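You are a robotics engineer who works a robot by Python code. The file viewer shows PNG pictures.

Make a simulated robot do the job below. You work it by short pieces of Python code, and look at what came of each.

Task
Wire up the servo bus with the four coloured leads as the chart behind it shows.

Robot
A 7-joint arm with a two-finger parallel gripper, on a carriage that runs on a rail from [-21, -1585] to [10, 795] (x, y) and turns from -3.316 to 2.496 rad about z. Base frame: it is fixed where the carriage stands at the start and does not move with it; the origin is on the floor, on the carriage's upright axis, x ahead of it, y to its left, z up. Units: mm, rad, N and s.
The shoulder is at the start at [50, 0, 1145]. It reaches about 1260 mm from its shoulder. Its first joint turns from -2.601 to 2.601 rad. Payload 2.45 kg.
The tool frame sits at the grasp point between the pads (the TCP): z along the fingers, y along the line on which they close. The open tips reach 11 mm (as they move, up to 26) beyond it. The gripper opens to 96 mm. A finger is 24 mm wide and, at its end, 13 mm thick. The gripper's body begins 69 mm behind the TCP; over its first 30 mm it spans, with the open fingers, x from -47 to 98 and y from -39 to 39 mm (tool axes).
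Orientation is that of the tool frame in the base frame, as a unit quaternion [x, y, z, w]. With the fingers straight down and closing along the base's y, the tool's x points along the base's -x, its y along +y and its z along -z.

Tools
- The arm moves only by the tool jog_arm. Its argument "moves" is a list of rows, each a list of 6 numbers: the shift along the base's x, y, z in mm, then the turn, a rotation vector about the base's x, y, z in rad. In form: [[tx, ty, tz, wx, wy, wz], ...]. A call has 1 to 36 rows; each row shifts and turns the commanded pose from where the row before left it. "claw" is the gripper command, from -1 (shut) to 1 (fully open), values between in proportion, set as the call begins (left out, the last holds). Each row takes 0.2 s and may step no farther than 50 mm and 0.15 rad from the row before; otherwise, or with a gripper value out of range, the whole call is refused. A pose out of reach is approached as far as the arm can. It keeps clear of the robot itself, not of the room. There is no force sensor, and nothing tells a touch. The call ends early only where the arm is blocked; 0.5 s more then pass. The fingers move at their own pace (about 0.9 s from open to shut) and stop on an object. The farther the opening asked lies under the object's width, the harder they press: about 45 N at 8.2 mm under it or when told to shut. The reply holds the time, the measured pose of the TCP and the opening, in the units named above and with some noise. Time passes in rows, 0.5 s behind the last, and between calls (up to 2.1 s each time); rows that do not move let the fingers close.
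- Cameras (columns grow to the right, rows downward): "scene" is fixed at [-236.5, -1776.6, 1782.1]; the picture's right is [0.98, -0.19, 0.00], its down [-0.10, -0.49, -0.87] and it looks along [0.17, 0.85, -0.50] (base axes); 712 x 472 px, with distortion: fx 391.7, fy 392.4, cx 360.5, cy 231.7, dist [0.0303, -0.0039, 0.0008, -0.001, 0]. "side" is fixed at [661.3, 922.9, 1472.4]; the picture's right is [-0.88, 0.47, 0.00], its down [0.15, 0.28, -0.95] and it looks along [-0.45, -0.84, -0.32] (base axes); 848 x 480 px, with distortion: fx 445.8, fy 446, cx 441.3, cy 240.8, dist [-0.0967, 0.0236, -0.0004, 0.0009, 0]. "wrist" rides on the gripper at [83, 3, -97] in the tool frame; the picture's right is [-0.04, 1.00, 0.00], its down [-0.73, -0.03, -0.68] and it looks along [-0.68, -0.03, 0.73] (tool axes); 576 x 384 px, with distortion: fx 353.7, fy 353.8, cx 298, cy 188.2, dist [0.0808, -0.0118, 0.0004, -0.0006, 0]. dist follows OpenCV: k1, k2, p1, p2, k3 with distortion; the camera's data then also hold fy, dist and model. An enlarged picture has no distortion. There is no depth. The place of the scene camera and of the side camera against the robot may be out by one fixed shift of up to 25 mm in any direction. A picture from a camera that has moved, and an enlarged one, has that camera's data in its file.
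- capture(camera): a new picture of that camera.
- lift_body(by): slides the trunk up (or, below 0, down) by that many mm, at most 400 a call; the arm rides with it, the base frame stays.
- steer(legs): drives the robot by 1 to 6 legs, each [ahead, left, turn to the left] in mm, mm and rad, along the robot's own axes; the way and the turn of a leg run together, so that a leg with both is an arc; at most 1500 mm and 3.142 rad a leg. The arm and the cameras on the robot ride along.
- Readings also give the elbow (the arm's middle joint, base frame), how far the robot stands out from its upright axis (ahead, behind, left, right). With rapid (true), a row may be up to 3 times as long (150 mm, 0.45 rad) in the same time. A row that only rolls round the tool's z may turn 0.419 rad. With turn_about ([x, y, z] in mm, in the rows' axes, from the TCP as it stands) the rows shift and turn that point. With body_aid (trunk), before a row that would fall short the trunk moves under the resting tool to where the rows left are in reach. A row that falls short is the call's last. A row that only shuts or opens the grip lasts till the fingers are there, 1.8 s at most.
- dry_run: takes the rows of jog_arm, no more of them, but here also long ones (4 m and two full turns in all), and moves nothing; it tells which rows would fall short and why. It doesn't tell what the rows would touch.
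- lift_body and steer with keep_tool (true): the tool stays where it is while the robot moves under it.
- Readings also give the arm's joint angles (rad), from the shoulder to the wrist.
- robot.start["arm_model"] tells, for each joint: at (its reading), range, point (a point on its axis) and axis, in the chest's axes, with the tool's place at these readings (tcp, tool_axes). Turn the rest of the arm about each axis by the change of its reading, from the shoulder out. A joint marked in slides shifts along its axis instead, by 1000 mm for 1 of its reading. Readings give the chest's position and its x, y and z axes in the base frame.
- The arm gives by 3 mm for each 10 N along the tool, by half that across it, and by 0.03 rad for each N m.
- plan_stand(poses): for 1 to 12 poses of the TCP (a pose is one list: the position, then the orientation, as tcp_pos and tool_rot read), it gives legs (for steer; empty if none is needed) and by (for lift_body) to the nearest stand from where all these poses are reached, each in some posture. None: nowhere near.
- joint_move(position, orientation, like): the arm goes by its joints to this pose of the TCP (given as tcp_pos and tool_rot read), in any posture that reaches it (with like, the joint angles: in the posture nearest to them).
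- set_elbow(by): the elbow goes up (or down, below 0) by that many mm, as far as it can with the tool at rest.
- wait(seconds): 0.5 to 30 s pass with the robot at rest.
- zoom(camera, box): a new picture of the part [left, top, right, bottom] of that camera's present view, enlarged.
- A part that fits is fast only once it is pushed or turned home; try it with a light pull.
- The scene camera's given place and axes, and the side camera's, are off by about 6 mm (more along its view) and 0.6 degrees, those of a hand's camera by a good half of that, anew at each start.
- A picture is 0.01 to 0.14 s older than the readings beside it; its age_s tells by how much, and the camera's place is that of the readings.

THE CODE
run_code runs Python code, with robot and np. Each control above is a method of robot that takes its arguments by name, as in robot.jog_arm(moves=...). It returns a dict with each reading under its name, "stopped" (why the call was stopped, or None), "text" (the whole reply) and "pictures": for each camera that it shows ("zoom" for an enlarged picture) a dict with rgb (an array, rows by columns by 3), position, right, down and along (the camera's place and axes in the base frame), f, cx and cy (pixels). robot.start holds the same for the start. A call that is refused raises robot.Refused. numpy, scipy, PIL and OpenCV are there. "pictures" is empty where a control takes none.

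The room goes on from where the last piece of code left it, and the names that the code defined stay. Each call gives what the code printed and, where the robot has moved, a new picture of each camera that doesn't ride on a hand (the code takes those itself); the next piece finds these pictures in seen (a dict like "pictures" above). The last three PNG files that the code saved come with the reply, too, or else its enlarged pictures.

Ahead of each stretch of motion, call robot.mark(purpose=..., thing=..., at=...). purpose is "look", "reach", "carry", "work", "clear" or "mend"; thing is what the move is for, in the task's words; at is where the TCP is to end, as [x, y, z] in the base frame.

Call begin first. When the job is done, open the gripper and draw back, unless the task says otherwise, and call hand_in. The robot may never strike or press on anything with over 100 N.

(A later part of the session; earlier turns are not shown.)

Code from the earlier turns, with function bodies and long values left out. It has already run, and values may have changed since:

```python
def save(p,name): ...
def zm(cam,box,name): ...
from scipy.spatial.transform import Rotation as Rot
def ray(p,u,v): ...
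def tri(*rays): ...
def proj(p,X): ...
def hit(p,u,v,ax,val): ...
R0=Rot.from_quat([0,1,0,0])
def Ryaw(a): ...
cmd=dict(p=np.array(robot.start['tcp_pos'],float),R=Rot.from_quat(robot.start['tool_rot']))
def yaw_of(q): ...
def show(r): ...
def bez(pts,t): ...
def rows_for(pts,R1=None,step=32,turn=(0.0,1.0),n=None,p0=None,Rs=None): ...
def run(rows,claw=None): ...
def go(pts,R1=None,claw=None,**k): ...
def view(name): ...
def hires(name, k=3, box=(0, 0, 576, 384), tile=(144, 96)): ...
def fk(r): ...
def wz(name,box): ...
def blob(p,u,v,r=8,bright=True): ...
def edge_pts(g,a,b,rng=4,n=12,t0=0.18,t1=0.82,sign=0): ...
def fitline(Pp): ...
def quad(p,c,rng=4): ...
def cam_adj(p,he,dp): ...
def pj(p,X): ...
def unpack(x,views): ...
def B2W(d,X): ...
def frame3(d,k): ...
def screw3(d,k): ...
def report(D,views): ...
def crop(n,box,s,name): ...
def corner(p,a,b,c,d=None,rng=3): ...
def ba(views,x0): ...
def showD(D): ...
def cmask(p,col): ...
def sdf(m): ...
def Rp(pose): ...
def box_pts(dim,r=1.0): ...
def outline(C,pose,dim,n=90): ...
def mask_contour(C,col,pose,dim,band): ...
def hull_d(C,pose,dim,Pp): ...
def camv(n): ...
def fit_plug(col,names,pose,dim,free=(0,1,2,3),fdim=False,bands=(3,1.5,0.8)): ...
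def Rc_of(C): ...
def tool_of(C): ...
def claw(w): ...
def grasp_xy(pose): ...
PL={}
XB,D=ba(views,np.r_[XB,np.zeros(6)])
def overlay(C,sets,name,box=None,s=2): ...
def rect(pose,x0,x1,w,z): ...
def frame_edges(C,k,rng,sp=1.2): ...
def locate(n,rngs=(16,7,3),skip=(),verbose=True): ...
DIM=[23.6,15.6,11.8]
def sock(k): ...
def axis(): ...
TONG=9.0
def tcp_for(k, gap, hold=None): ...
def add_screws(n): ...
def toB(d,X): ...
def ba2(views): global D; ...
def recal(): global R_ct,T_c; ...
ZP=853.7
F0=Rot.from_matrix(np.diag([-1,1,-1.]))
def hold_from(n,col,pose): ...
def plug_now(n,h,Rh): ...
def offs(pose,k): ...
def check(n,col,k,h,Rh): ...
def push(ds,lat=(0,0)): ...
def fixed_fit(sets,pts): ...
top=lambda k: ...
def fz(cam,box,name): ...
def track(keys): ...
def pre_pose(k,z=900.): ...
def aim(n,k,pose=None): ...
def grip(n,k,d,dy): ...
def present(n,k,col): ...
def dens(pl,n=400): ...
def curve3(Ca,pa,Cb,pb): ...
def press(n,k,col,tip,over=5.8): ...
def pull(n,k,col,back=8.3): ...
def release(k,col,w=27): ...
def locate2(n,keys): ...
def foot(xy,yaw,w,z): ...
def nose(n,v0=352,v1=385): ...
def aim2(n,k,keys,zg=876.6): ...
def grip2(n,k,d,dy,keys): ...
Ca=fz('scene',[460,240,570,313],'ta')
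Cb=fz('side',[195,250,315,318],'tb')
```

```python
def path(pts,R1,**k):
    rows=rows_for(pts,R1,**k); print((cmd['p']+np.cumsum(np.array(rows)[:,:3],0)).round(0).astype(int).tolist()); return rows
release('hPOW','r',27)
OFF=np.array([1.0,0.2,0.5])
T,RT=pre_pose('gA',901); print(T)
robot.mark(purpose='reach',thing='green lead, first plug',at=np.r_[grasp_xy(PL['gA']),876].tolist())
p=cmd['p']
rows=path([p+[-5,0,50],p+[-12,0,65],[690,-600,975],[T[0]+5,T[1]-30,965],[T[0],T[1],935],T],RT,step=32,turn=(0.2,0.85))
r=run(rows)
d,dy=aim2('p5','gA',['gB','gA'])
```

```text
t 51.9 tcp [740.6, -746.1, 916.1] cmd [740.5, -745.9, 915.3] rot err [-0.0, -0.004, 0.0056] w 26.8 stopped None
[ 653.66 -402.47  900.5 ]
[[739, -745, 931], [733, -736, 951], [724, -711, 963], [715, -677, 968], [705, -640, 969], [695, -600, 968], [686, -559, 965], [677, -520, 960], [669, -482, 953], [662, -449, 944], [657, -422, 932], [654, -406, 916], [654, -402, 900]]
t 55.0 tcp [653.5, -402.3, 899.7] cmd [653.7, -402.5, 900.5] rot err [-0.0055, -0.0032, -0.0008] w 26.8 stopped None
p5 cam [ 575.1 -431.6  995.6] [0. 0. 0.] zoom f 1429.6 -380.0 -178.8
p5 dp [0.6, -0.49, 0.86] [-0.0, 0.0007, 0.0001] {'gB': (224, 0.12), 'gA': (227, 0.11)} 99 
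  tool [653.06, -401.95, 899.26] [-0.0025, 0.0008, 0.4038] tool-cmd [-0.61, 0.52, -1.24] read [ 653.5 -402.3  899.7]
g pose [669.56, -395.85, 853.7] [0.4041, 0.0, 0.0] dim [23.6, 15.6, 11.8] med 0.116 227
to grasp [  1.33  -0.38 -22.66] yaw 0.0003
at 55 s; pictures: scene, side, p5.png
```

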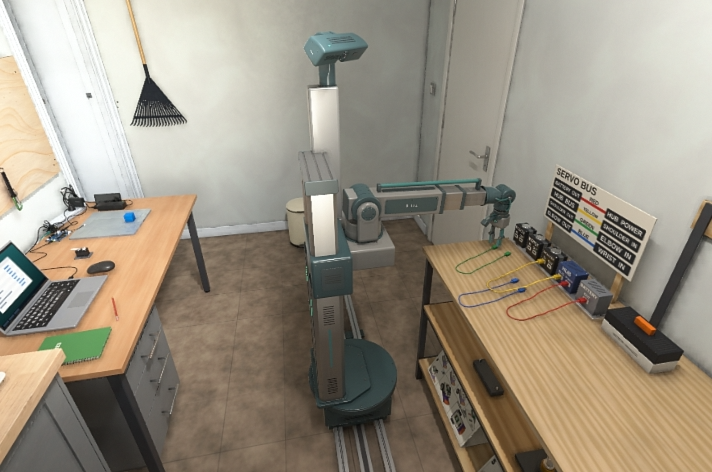

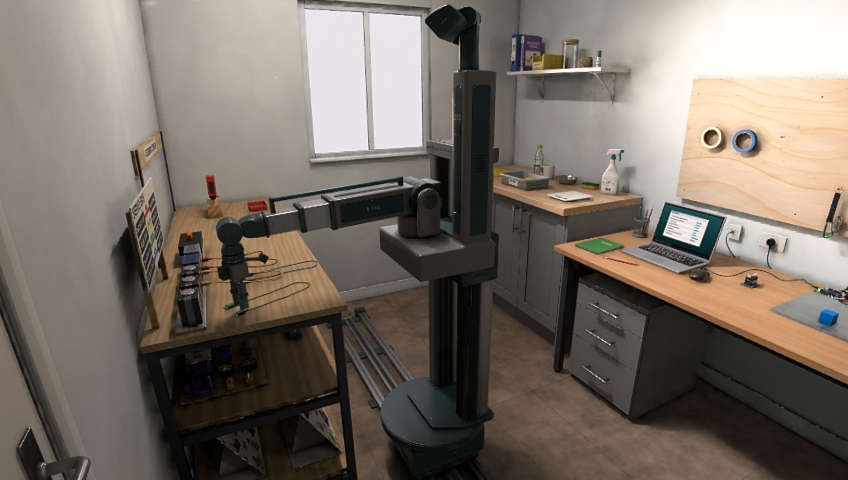

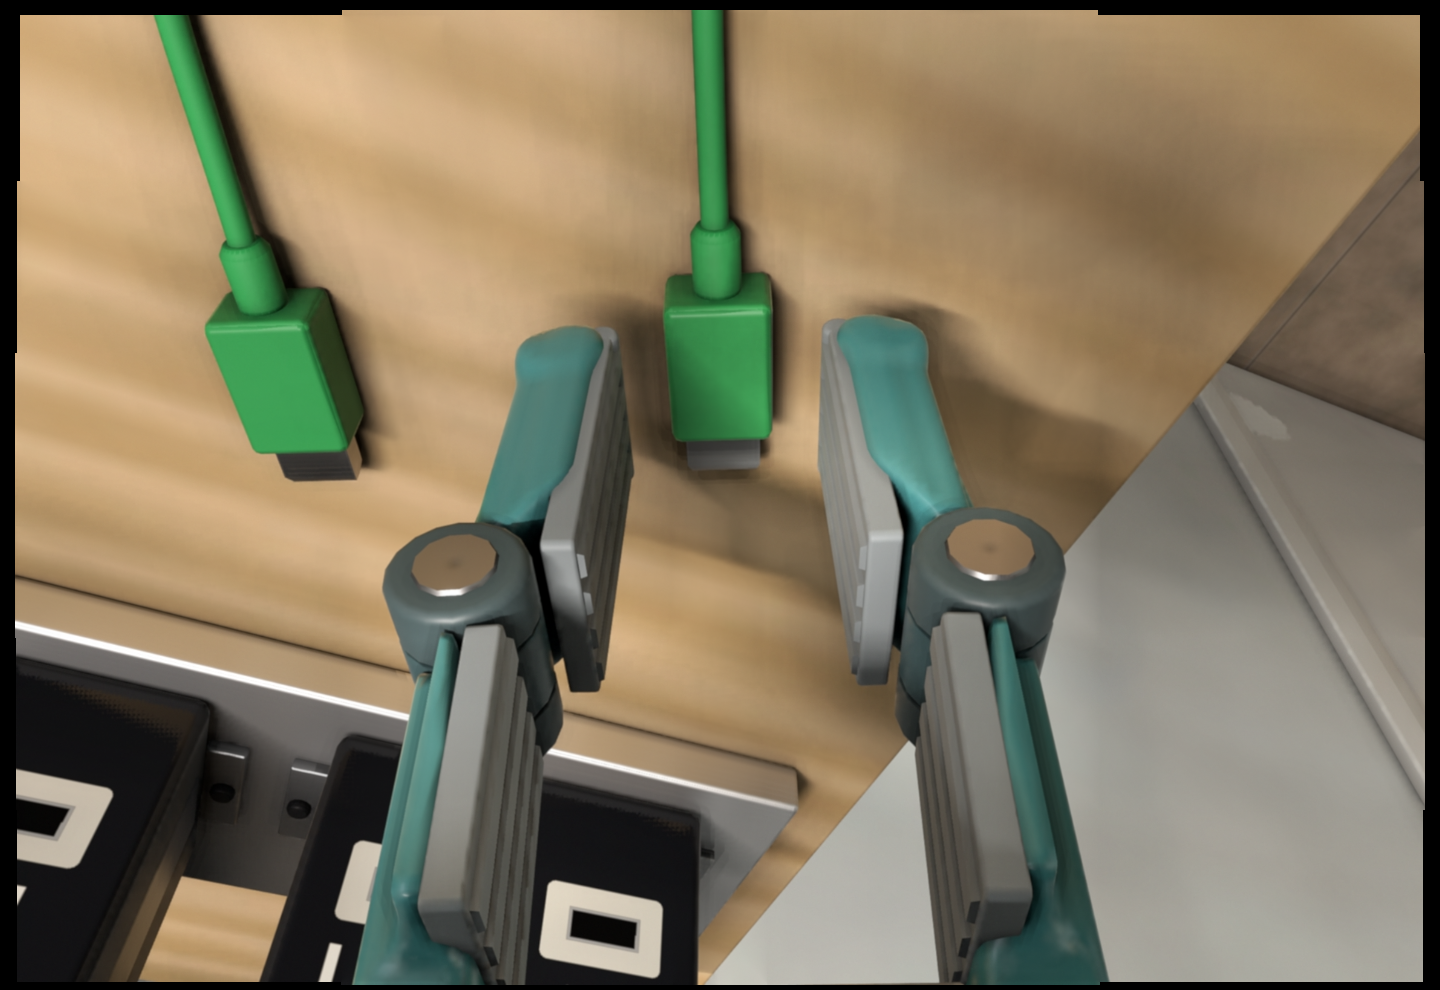

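```python
HOLD,RH=grip2('q5','gA',d+[0,0,-0.5],dy,['gB'])
```

```text
t 55.9 tcp [656.3, -404.9, 879.7] cmd [655.0, -402.9, 877.3] rot err [-0.0039, -0.0008, -0.0012] w 26.8 stopped None
t 56.7 tcp [656.3, -404.9, 879.7] cmd [655.0, -402.9, 877.3] rot err [-0.0039, -0.0008, 0.009] w 15.9 stopped None
q5 cam [ 578.  -434.   976.3] [0. 0. 0.] zoom f 1429.6 -380.0 -178.8
q5 dp [0.5, -0.5, 0.02] [-0.0009, 0.0005, -0.0003] {'gB': (232, 0.13)} 31 
  tool [655.56, -403.62, 879.11] [-0.0016, 0.001, 0.4122] tool-cmd [0.57, -0.76, 1.77] read [ 656.3 -404.9  879.7]
g pose [670.28, -397.6, 853.7] [0.4062, 0.0, 0.0] dim [23.6, 15.6, 11.8] med 0.159 218
hold [-15.93  -0.35  25.39] [-0.0014, -0.0013, 0.006]
at 57 s; pictures: scene, side, q5.png
```

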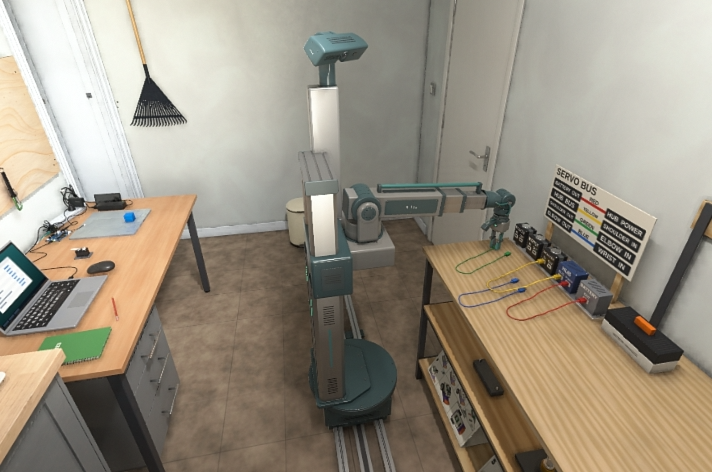

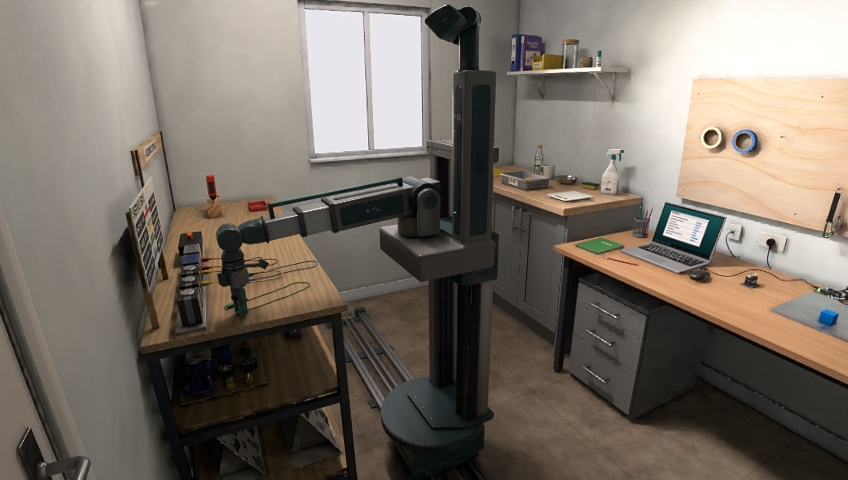

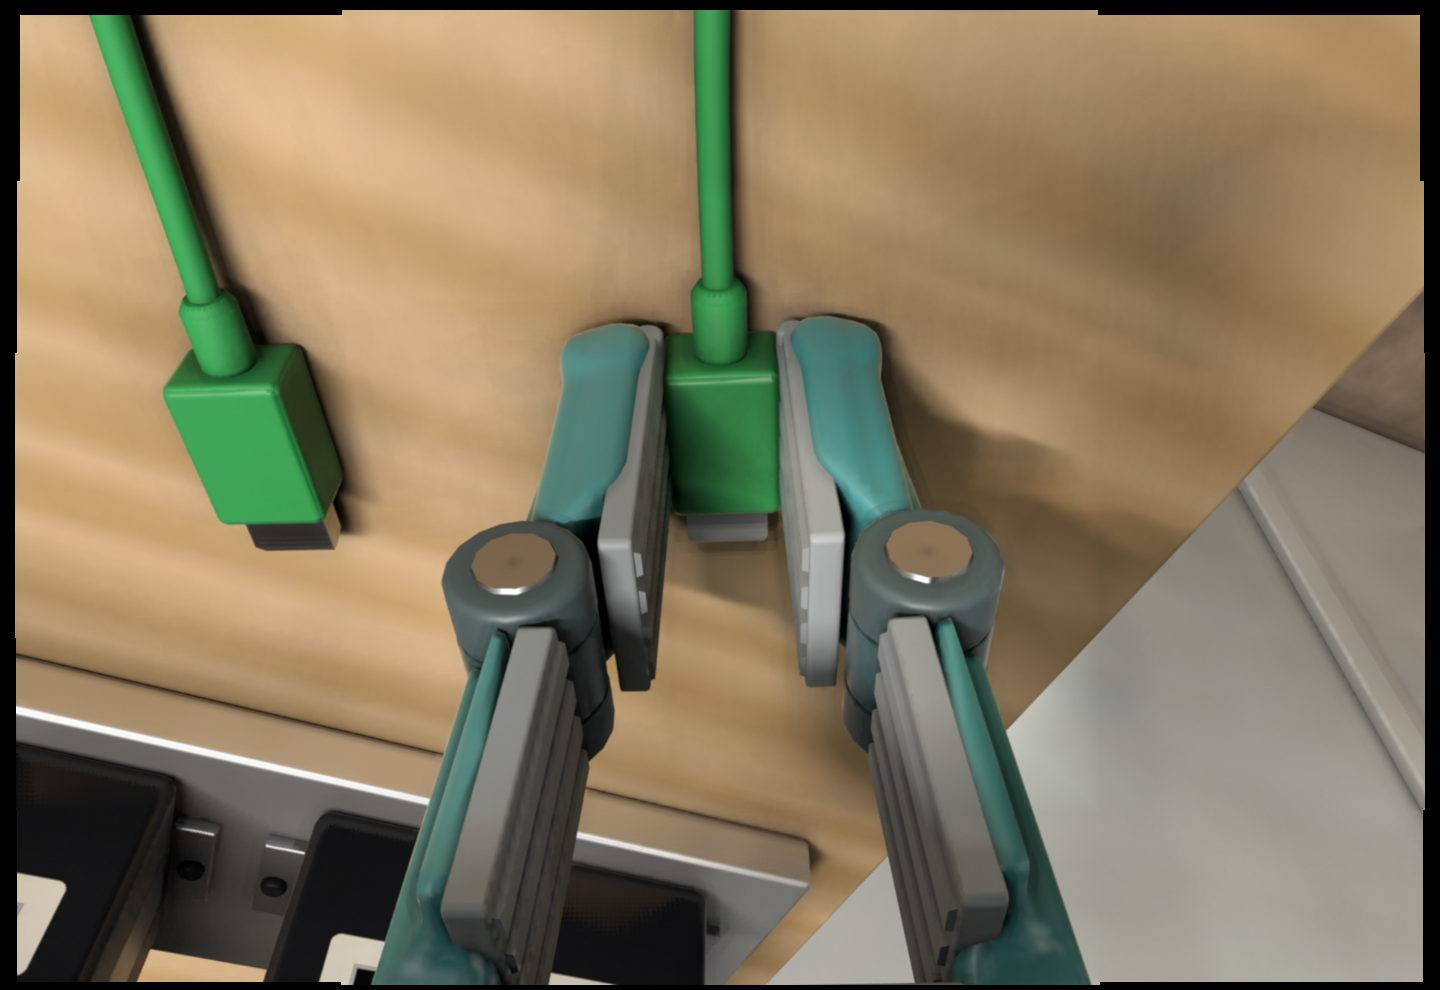

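```python
RH=Rot.from_rotvec([0.0,0.0,-0.002])*F0; HOLD[1]=-0.3
OFF=np.array([1.0,-0.3,0.3])
T=tcp_for('eIN',TONG+5)-OFF; print(T)
robot.mark(purpose='carry',thing='green lead, first plug to ELBOW IN',at=(T+[14,0,0]).tolist())
p=cmd['p']
r=run(path([p+[0,0,38],[680,T[1]-4,T[2]+1],[T[0]-25,T[1],T[2]],T],Ryaw(D['psi']-0.003),step=16,turn=(0.1,0.85)))
tip=present('n1','eIN','g'); Ca=fz('scene',[445,225,595,325],'ta')
```

```text
[ 734.42 -382.98  917.42]
[[656, -402, 886], [660, -400, 900], [674, -394, 912], [692, -388, 916], [710, -385, 917], [725, -383, 917], [734, -383, 917]]
t 58.7 tcp [734.8, -384.9, 918.9] cmd [734.4, -383.0, 917.4] rot err [0.0, 0.0, 0.0066] w 15.9 stopped None
n1 cam [ 650.5 -379.7 1016.1] [0. 0. 0.] zoom f 1429.6 -380.0 -178.8
n1 dp [0.29, -0.2, -0.56] [0.0007, 0.0018, 0.0009] med px 0.08 {'eIN': 23, 'eOUT': 20, 'wIN': 40} 
  tool [733.84, -382.99, 918.42] [0.0016, 0.0003, -0.0095] tool-cmd [-0.57, -0.01, 0.99]
pred [ 749.77 -383.4   893.02] [-0.0075, 0.0003, 0.0016] tip, front rel. socket [-6.58  0.38  0.69] [-15.58   0.34   0.69]
g pose [749.32, -383.5, 893.02] [-0.0001, 0.0003, 0.0016] dim [23.6, 15.6, 11.8] med 0.081 155
fit tip, front [-7.03  0.34  0.69] [-16.03   0.24   0.69]
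at 59 s; pictures: scene, side, n1.png, o.png, ta.png
```

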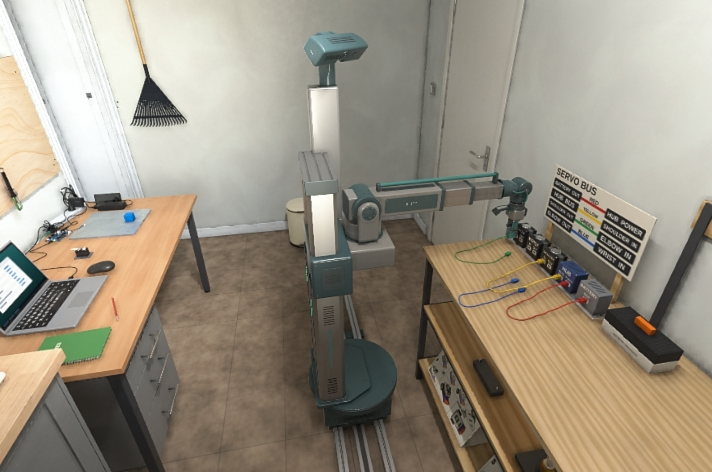

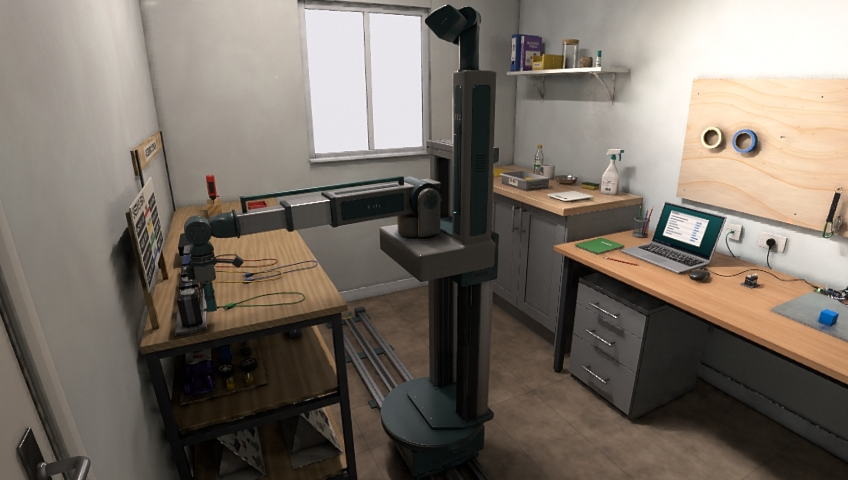

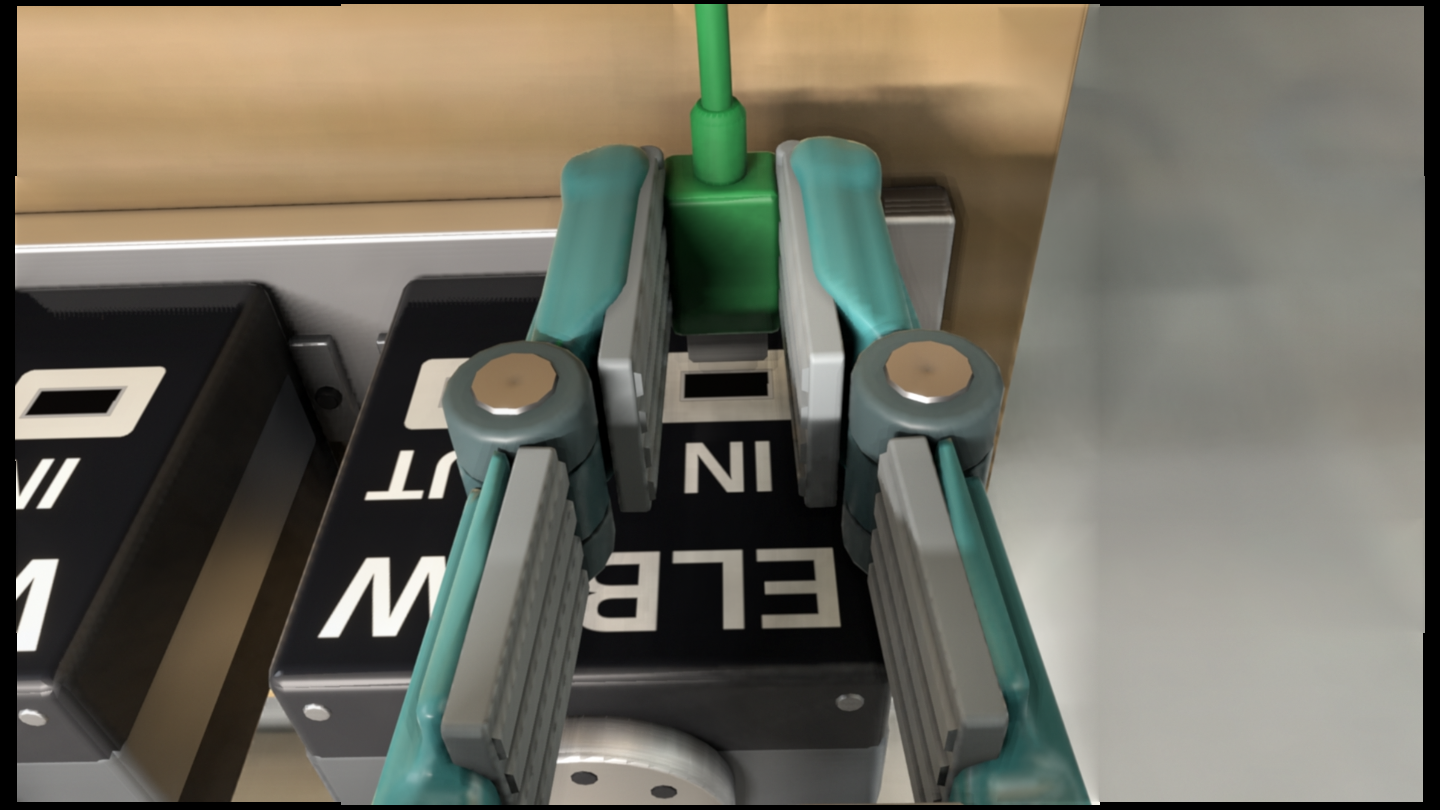

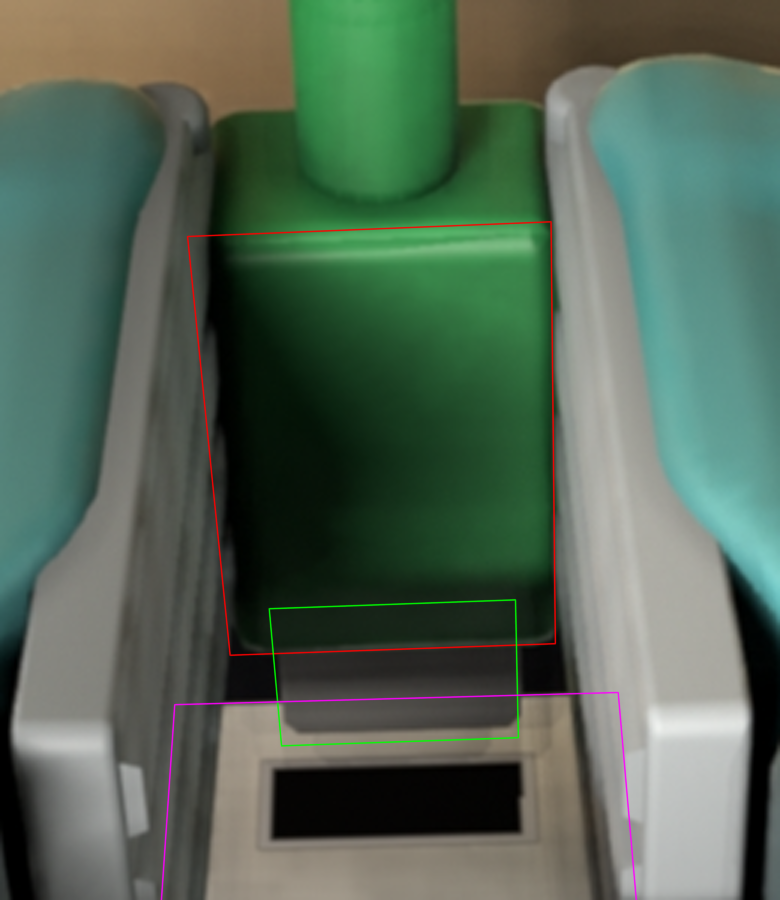

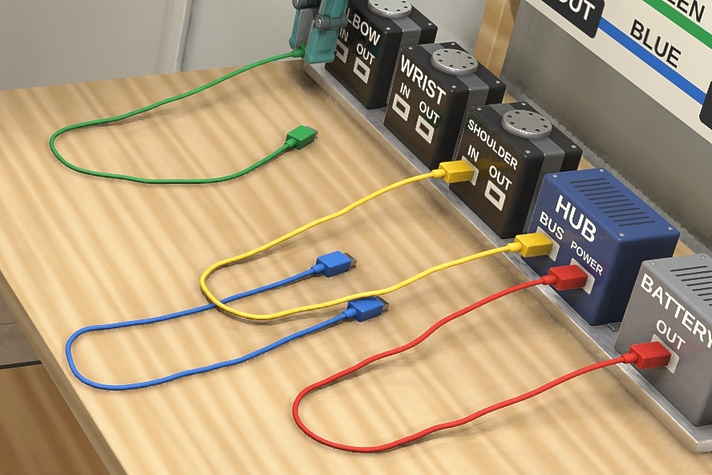

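```python
def mouth(n,k,col,tip):
    dist=-tip[0]-1.6
    run(push([dist*0.5,dist*0.5],(-tip[1],-tip[2]))); return present(n,k,col)
tip=mouth('n2','eIN','g',tip)
if abs(tip[1])<0.9 and abs(tip[2])<0.9:
    front=press('n3','eIN','g',tip*[1,0.7,0.7],over=5.6); print(nose('n3',335,375))
```

```text
t 59.4 tcp [740.7, -385.5, 918.2] cmd [739.4, -383.4, 916.7] rot err [0.0, 0.0, 0.0066] w 15.9 stopped None
n2 cam [ 657.6 -380.4 1014.5] [0. 0. 0.] zoom f 1429.6 -380.0 -178.8
n2 dp [-1.03, 0.05, -0.18] [-0.0004, 0.0016, 0.0009] med px 0.05 {'eIN': 12, 'eOUT': 29, 'wIN': 36} 
  tool [739.56, -383.24, 917.13] [0.0023, 0.001, -0.0079] tool-cmd [0.16, 0.18, 0.4]
pred [ 755.46 -383.6   891.72] [-0.0059, 0.001, 0.0023] tip, front rel. socket [-0.89  0.26 -0.62] [-9.89  0.21 -0.61]
g pose [755.05, -383.71, 891.72] [0.0006, 0.001, 0.0023] dim [23.6, 15.6, 11.8] med 0.058 147
fit tip, front [-1.3   0.21 -0.62] [-10.3    0.1   -0.61]
t 61.0 tcp [749.8, -385.0, 918.7] cmd [754.9, -383.8, 917.2] rot err [0.0001, 0.012, 0.0086] w 15.9 stopped None
n3 cam [ 668.4 -382.  1016.9] [0. 0. 0.] zoom f 1429.6 -380.0 -178.8
n3 dp [-0.11, 1.4, -0.19] [0.0009, 0.0005, 0.0014] med px 0.03 {'eIN': 4, 'eOUT': 39, 'wIN': 29} 
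  tool [749.76, -383.51, 918.25] [0.0022, 0.0165, -0.0081] tool-cmd [-5.12, 0.27, 1.09]
pred [ 765.28 -383.88  892.6 ] [-0.0061, 0.0165, 0.0022] tip, front rel. socket [8.93 0.09 0.12] [-0.07  0.05  0.27]
g pose [765.57, -383.96, 892.6] [-0.0003, 0.0165, 0.0022] dim [23.6, 15.6, 11.8] med 0.067 113
fit tip, front [9.22 0.07 0.12] [ 0.22 -0.04  0.27]
(np.float64(344.93), np.float64(221.7))
at 61 s; pictures: scene, side, n2.png, n3.png, o.png
```

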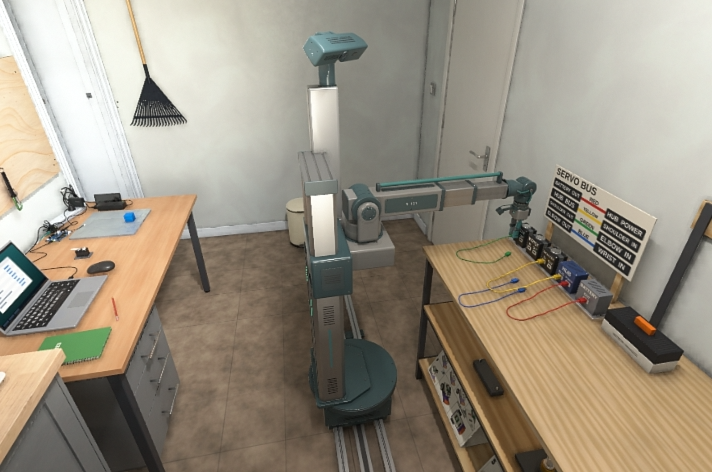

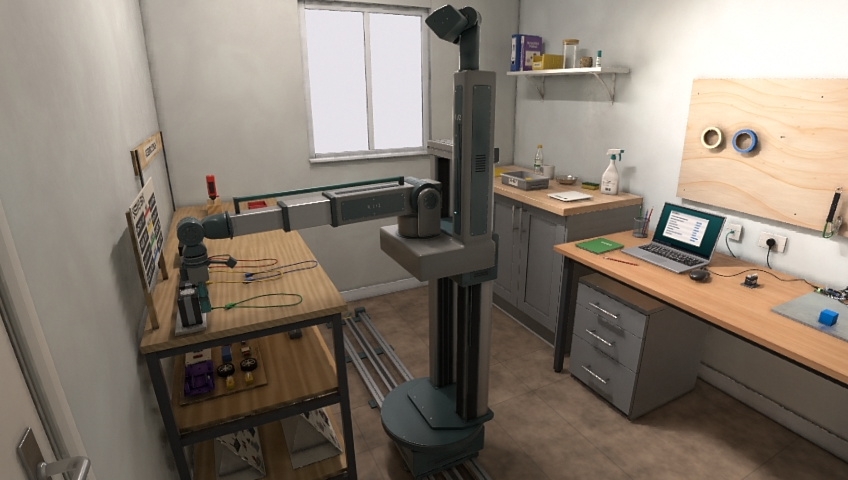

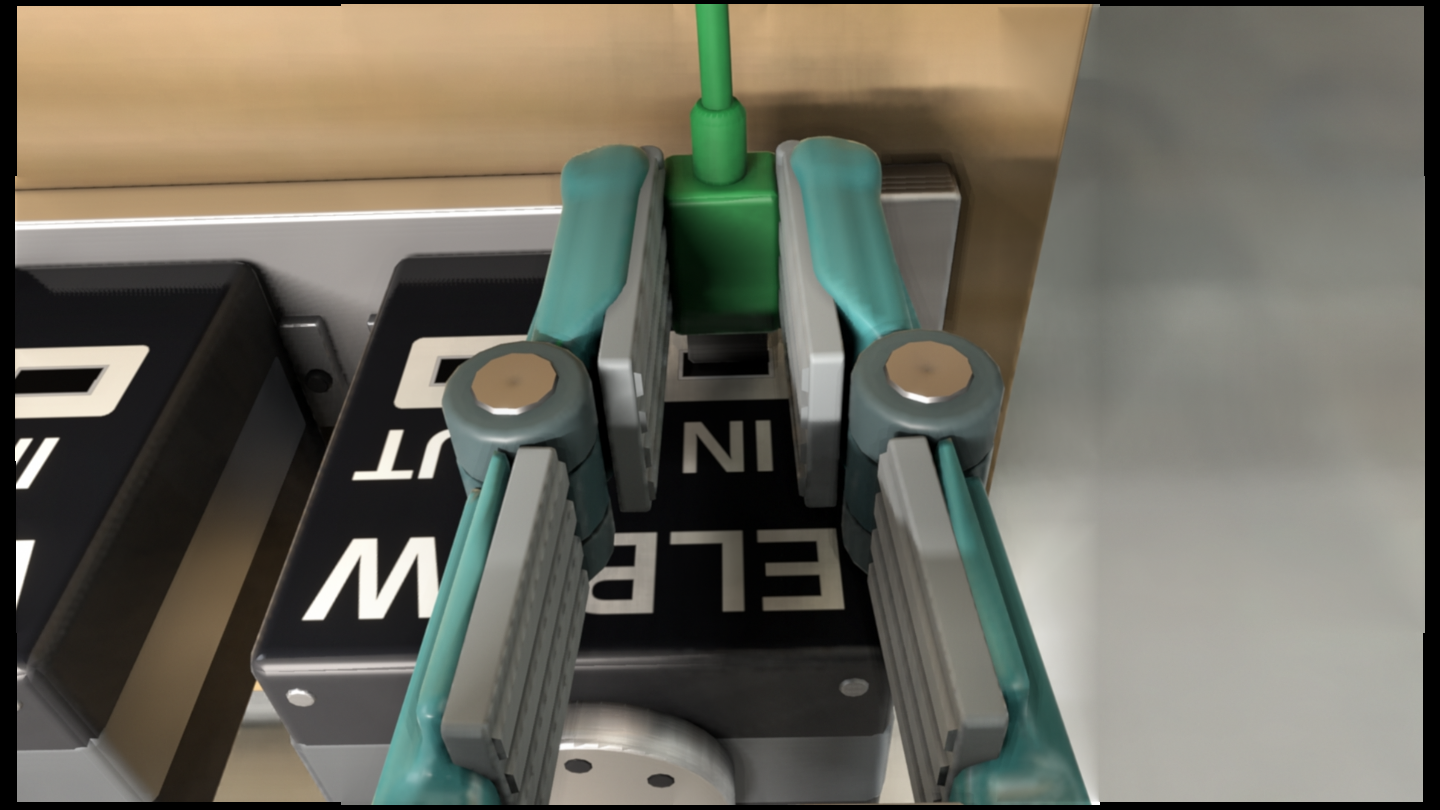

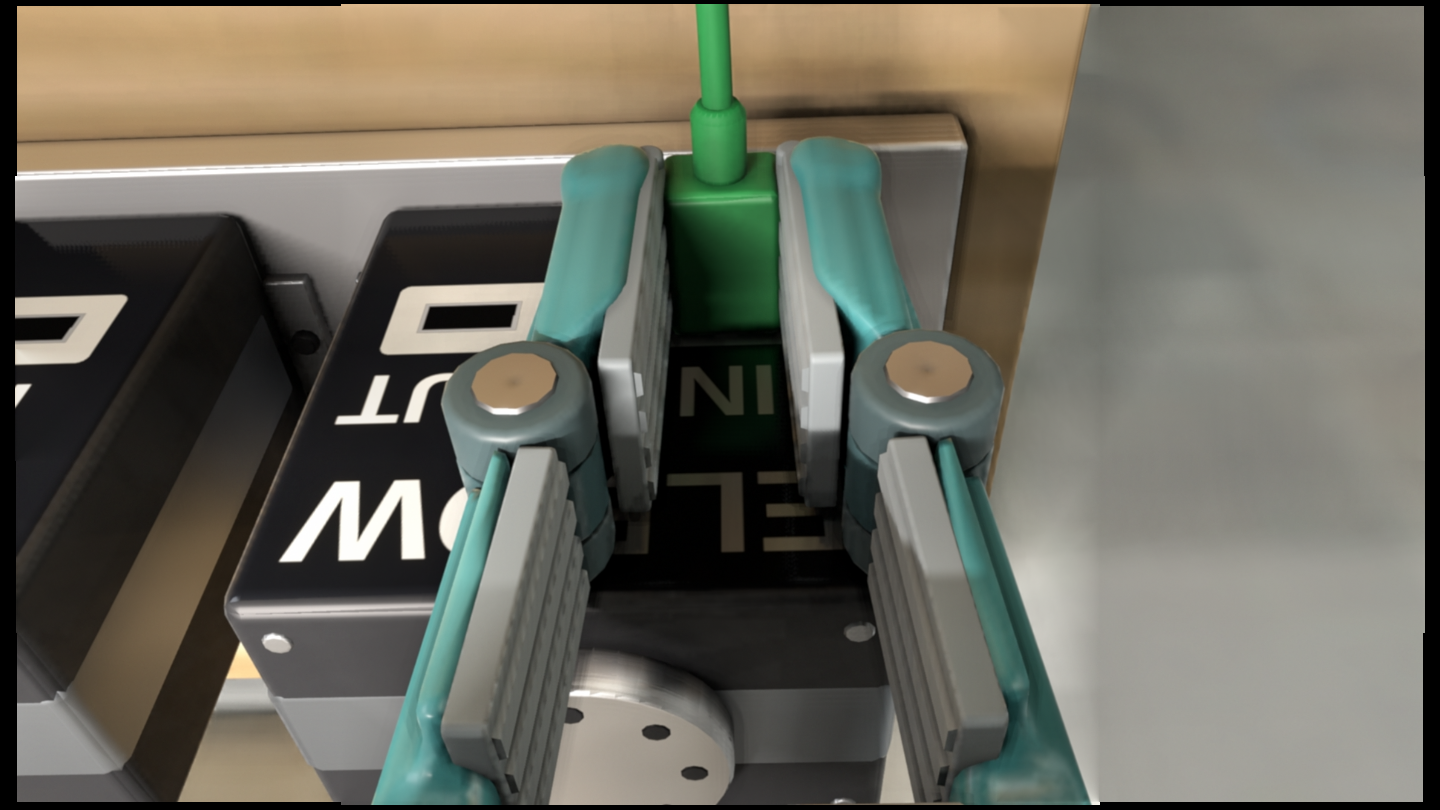

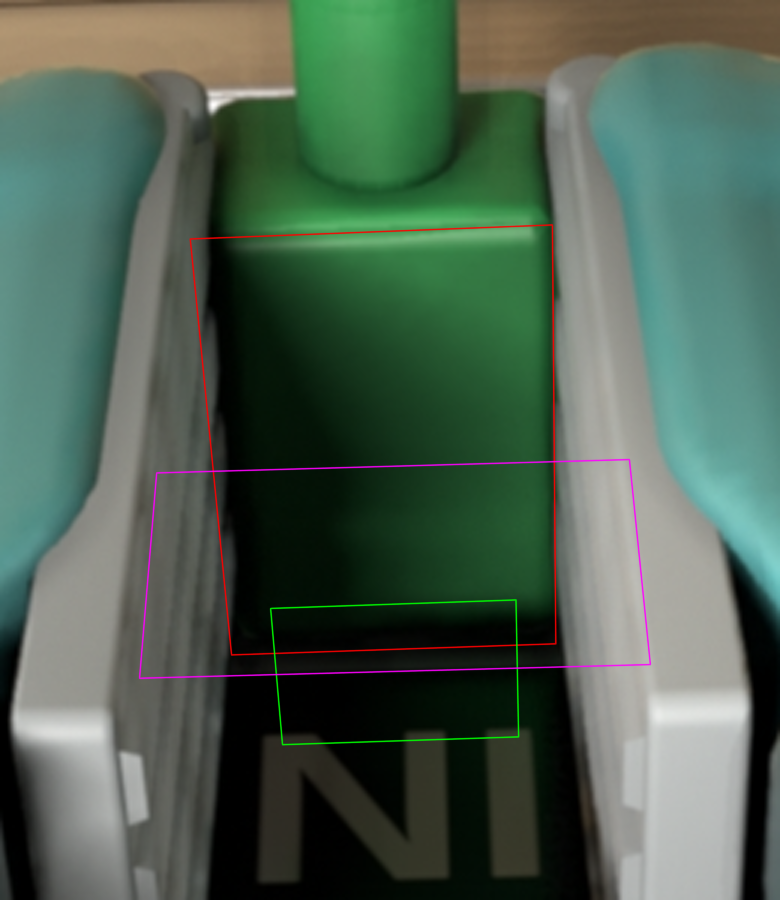

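```python
pull('n4','eIN','g',8.3); print(nose('n4',335,375))
Ca=fz('scene',[460,235,570,308],'ta'); Cb=fz('side',[195,260,315,328],'tb')
p_,_=fit_plug('g',[Ca,Cb],np.r_[PL['gB'][:3],0.55,0,0],DIM,free=(0,1,3),bands=(5,3,1.5,1)); print(p_[:2]-PL['gB'][:2])
```

```text
t 61.6 tcp [749.5, -385.0, 918.4] cmd [746.6, -383.7, 917.2] rot err [0.002, -0.0, 0.0046] w 15.9 stopped None
n4 cam [ 666.4 -380.1 1015.3] [0. 0. 0.] zoom f 1429.6 -380.0 -178.8
n4 dp [-0.11, -0.65, 0.07] [-0.0004, 0.0015, 0.0009] med px 0.07 {'eIN': 7, 'eOUT': 38, 'wIN': 29} 
  tool [749.24, -383.5, 918.14] [0.0035, 0.0014, -0.0076] tool-cmd [2.66, 0.17, 0.98]
front rel. socket [-0.21  0.09  0.4 ]
(np.float64(345.79), np.float64(210.99))
g pose [697.23, -457.85, 853.63] [0.4634, 0.0, 0.0] dim [23.6, 15.6, 11.8] med 0.348 91
[0.8  0.44]
at 62 s; pictures: scene, side, n4.png, ta.png, tb.png
```

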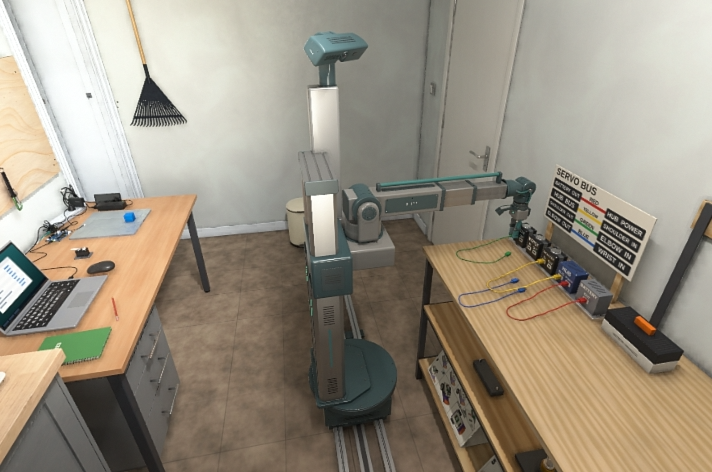

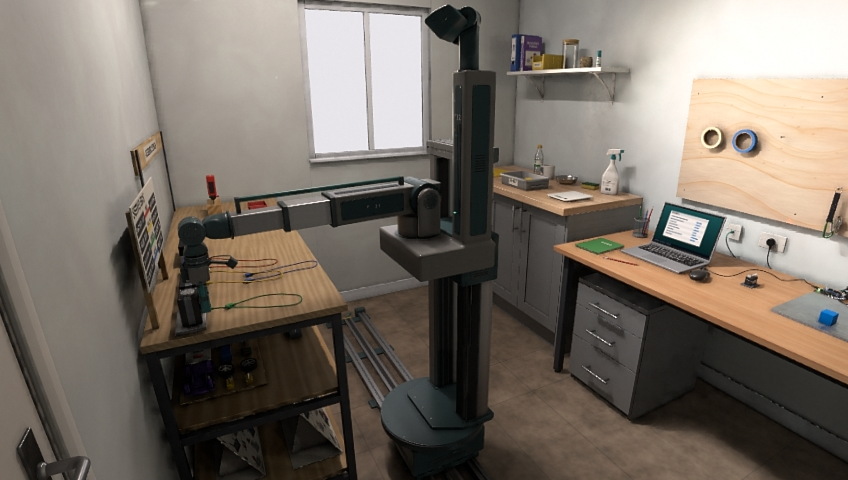

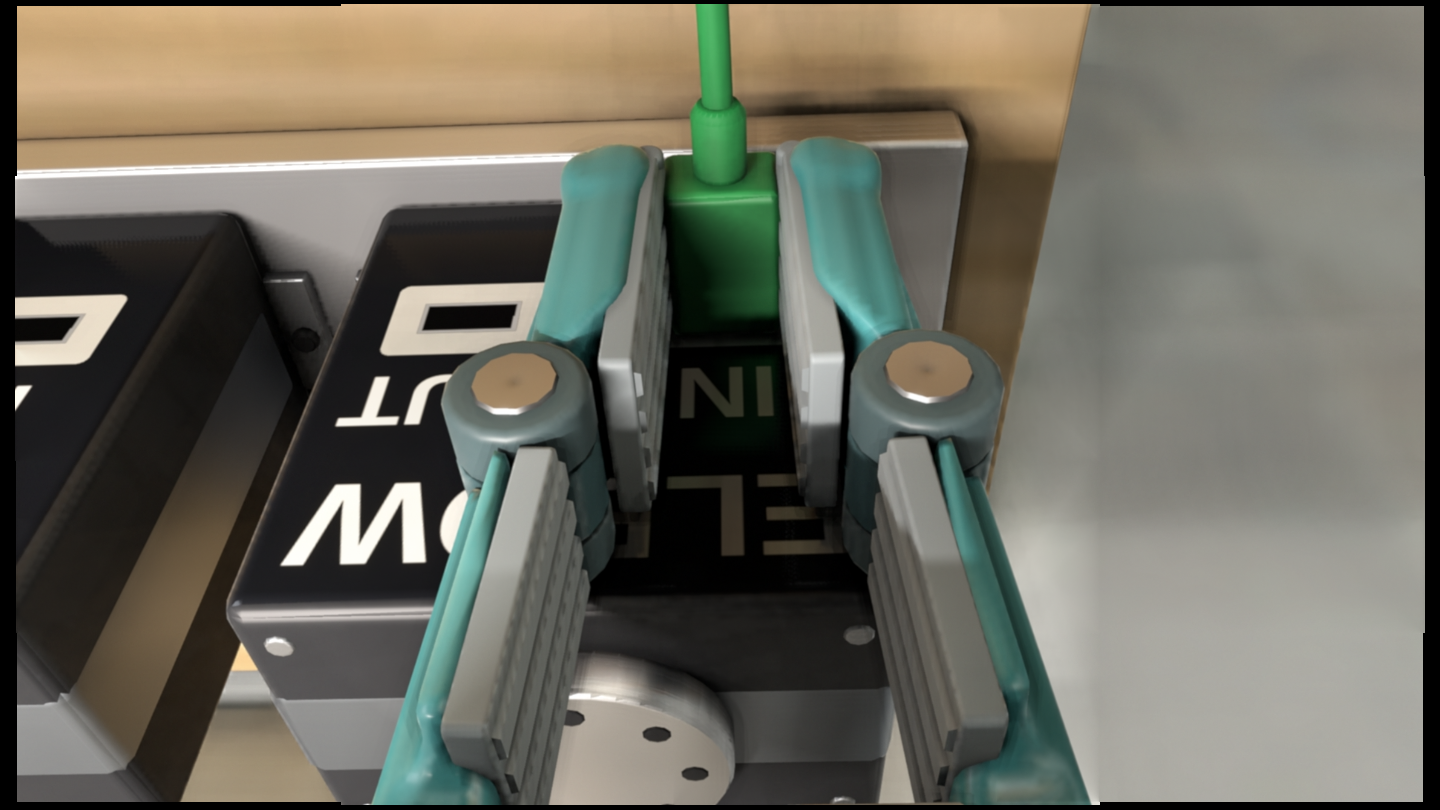

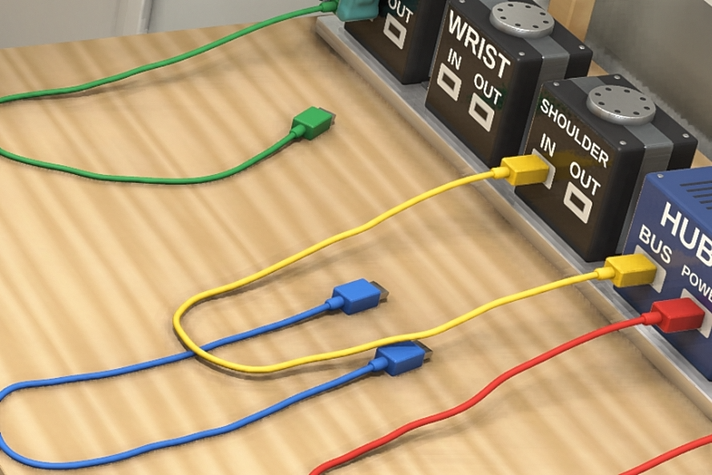

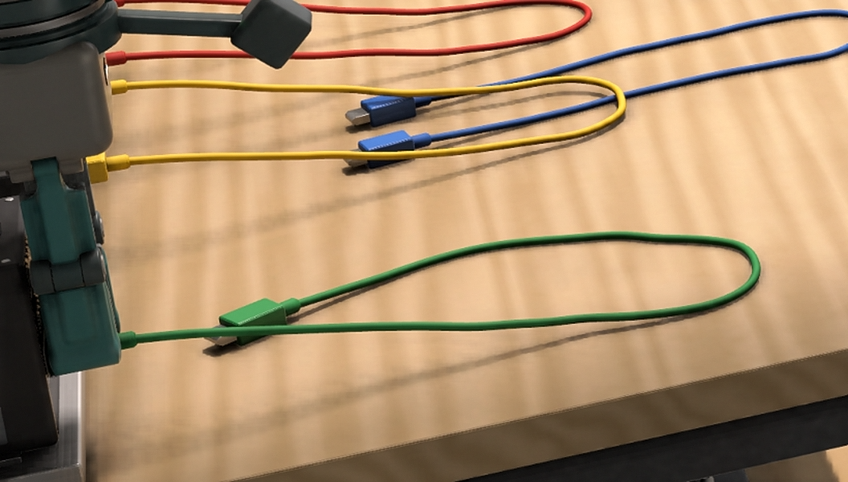

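```python
PL['gB']=np.r_[p_[:3],0.52,0,0]
release('eIN','g',27)
OFF=np.array([0.6,0.0,0.8])
T,RT=pre_pose('gB',901); print(T)
robot.mark(purpose='reach',thing='green lead, second plug',at=np.r_[grasp_xy(PL['gB']),876].tolist())
p=cmd['p']
r=run(path([p+[-4,0,34],p+[-16,0,42],[T[0]+8,T[1]+10,950],[T[0],T[1],925],T],RT,step=20,turn=(0.2,0.9)))
def aim3(n,k,zg=876.0):
    hires(n,k=3,box=(60,0,540,330)); C,pt,Rt=locate(n)
    p,_=fit_plug(k[0],[n],np.r_[PL[k][:2],ZP,PL[k][3],0,0],DIM,free=(0,1,3),bands=(4,2,1,.6)); PL[k]=p
    d=np.r_[grasp_xy(p),zg]-pt; dy=p[3]-(Rt*R0.inv()).as_rotvec()[2]; print('to grasp',d,'yaw',round(dy,4)); return d,dy,pt-cmd['p']
d,dy,off=aim3('p6','gB')
```

```text
t 62.4 tcp [748.3, -385.7, 917.8] cmd [746.6, -383.7, 917.2] rot err [-0.002, -0.004, 0.0066] w 26.9 stopped None
[ 682.31 -466.05  900.2 ]
[[745, -384, 926], [740, -387, 939], [729, -398, 948], [716, -415, 948], [704, -432, 943], [694, -448, 935], [686, -460, 922], [683, -465, 909], [682, -466, 900]]
t 65.3 tcp [682.7, -466.4, 901.1] cmd [682.3, -466.0, 900.2] rot err [-0.0014, -0.0024, 0.004] w 26.9 stopped None
p6 cam [ 608.1 -504.2  996.2] [0. 0. 0.] zoom f 1429.6 -380.0 -178.8
p6 dp [0.55, 0.51, 1.76] [0.0005, 0.002, -0.0003] med px 0.12 {'eIN': 33, 'eOUT': 56, 'wIN': 37, 'wOUT': 54} 
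  tool [682.12, -464.84, 900.82] [-0.0014, 0.0001, 0.5175] tool-cmd [-0.19, 1.21, 0.62]
g pose [697.16, -457.76, 853.7] [0.4926, 0.0, 0.0] dim [23.6, 15.6, 11.8] med 0.09 227
to grasp [  0.5   -0.73 -24.82] yaw -0.0248
at 65 s; pictures: scene, side, p6.png
```

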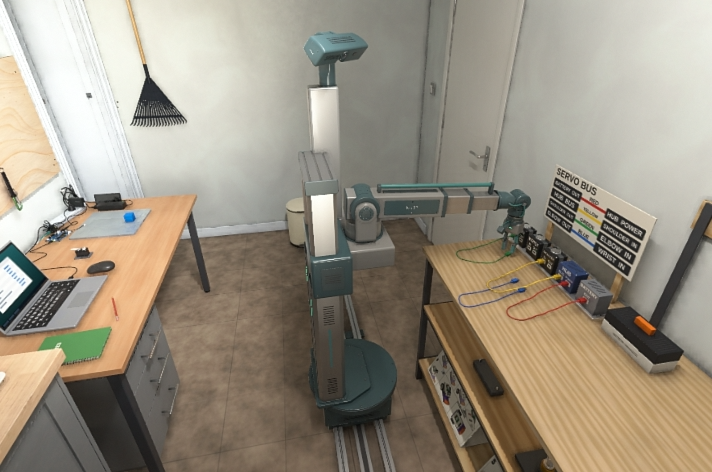

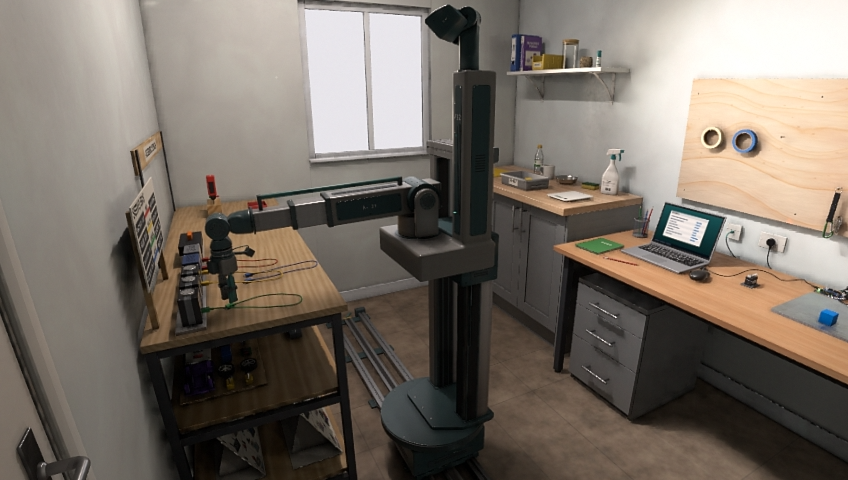

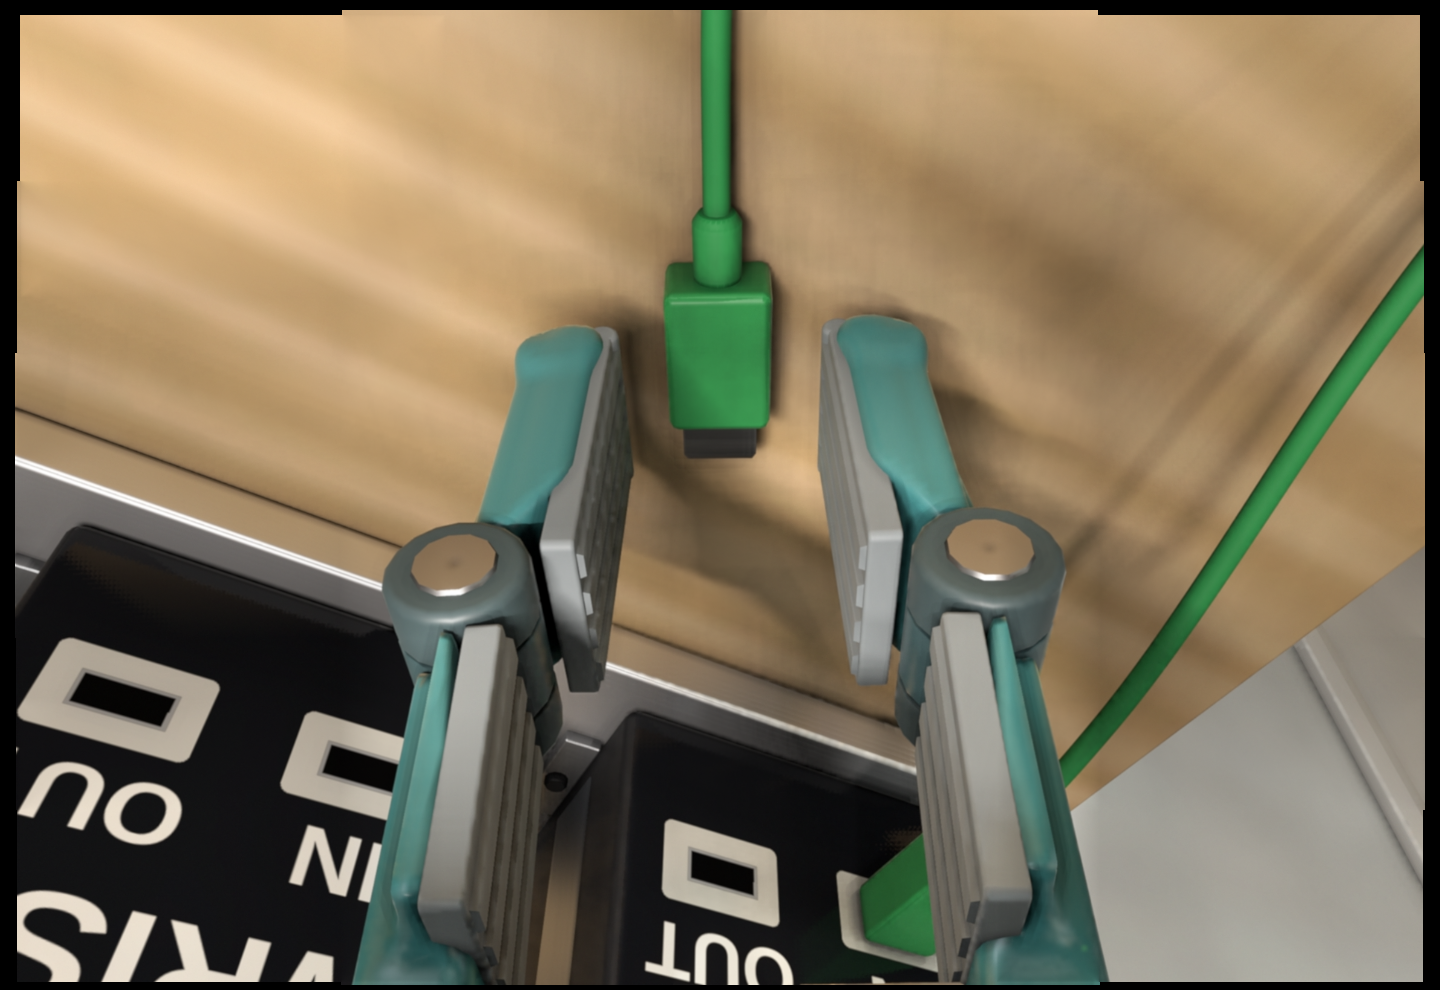

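```python
HOLD,RH=grip('q6','gB',d+[-0.3,0.3,0],dy)
```

```text
t 66.2 tcp [683.8, -468.6, 877.1] cmd [682.5, -466.5, 875.4] rot err [0.0, 0.0, 0.0017] w 26.9 stopped None
t 67.2 tcp [684.0, -468.1, 877.0] cmd [682.5, -466.5, 875.4] rot err [-0.0005, 0.0019, 0.0017] w 15.9 stopped None
q6 cam [ 608.9 -501.4  973.4] [0. 0. 0.] zoom f 1429.6 -380.0 -178.8
q6 dp [0.07, -0.87, 0.05] [-0.0019, 0.0024, -0.0004] med px 0.21 {'eOUT': 21, 'wIN': 40, 'wOUT': 37} 
  tool [683.12, -465.3, 876.1] [0.0002, 0.0032, 0.4911] tool-cmd [0.6, 1.17, 0.72]
g pose [697.45, -457.97, 853.7] [0.4875, 0.0, 0.0] dim [23.6, 15.6, 11.8] med 0.102 258
hold [-16.17  -0.32  22.35] [0.001, -0.003, 0.0035]
at 67 s; pictures: scene, side, q6.png
```

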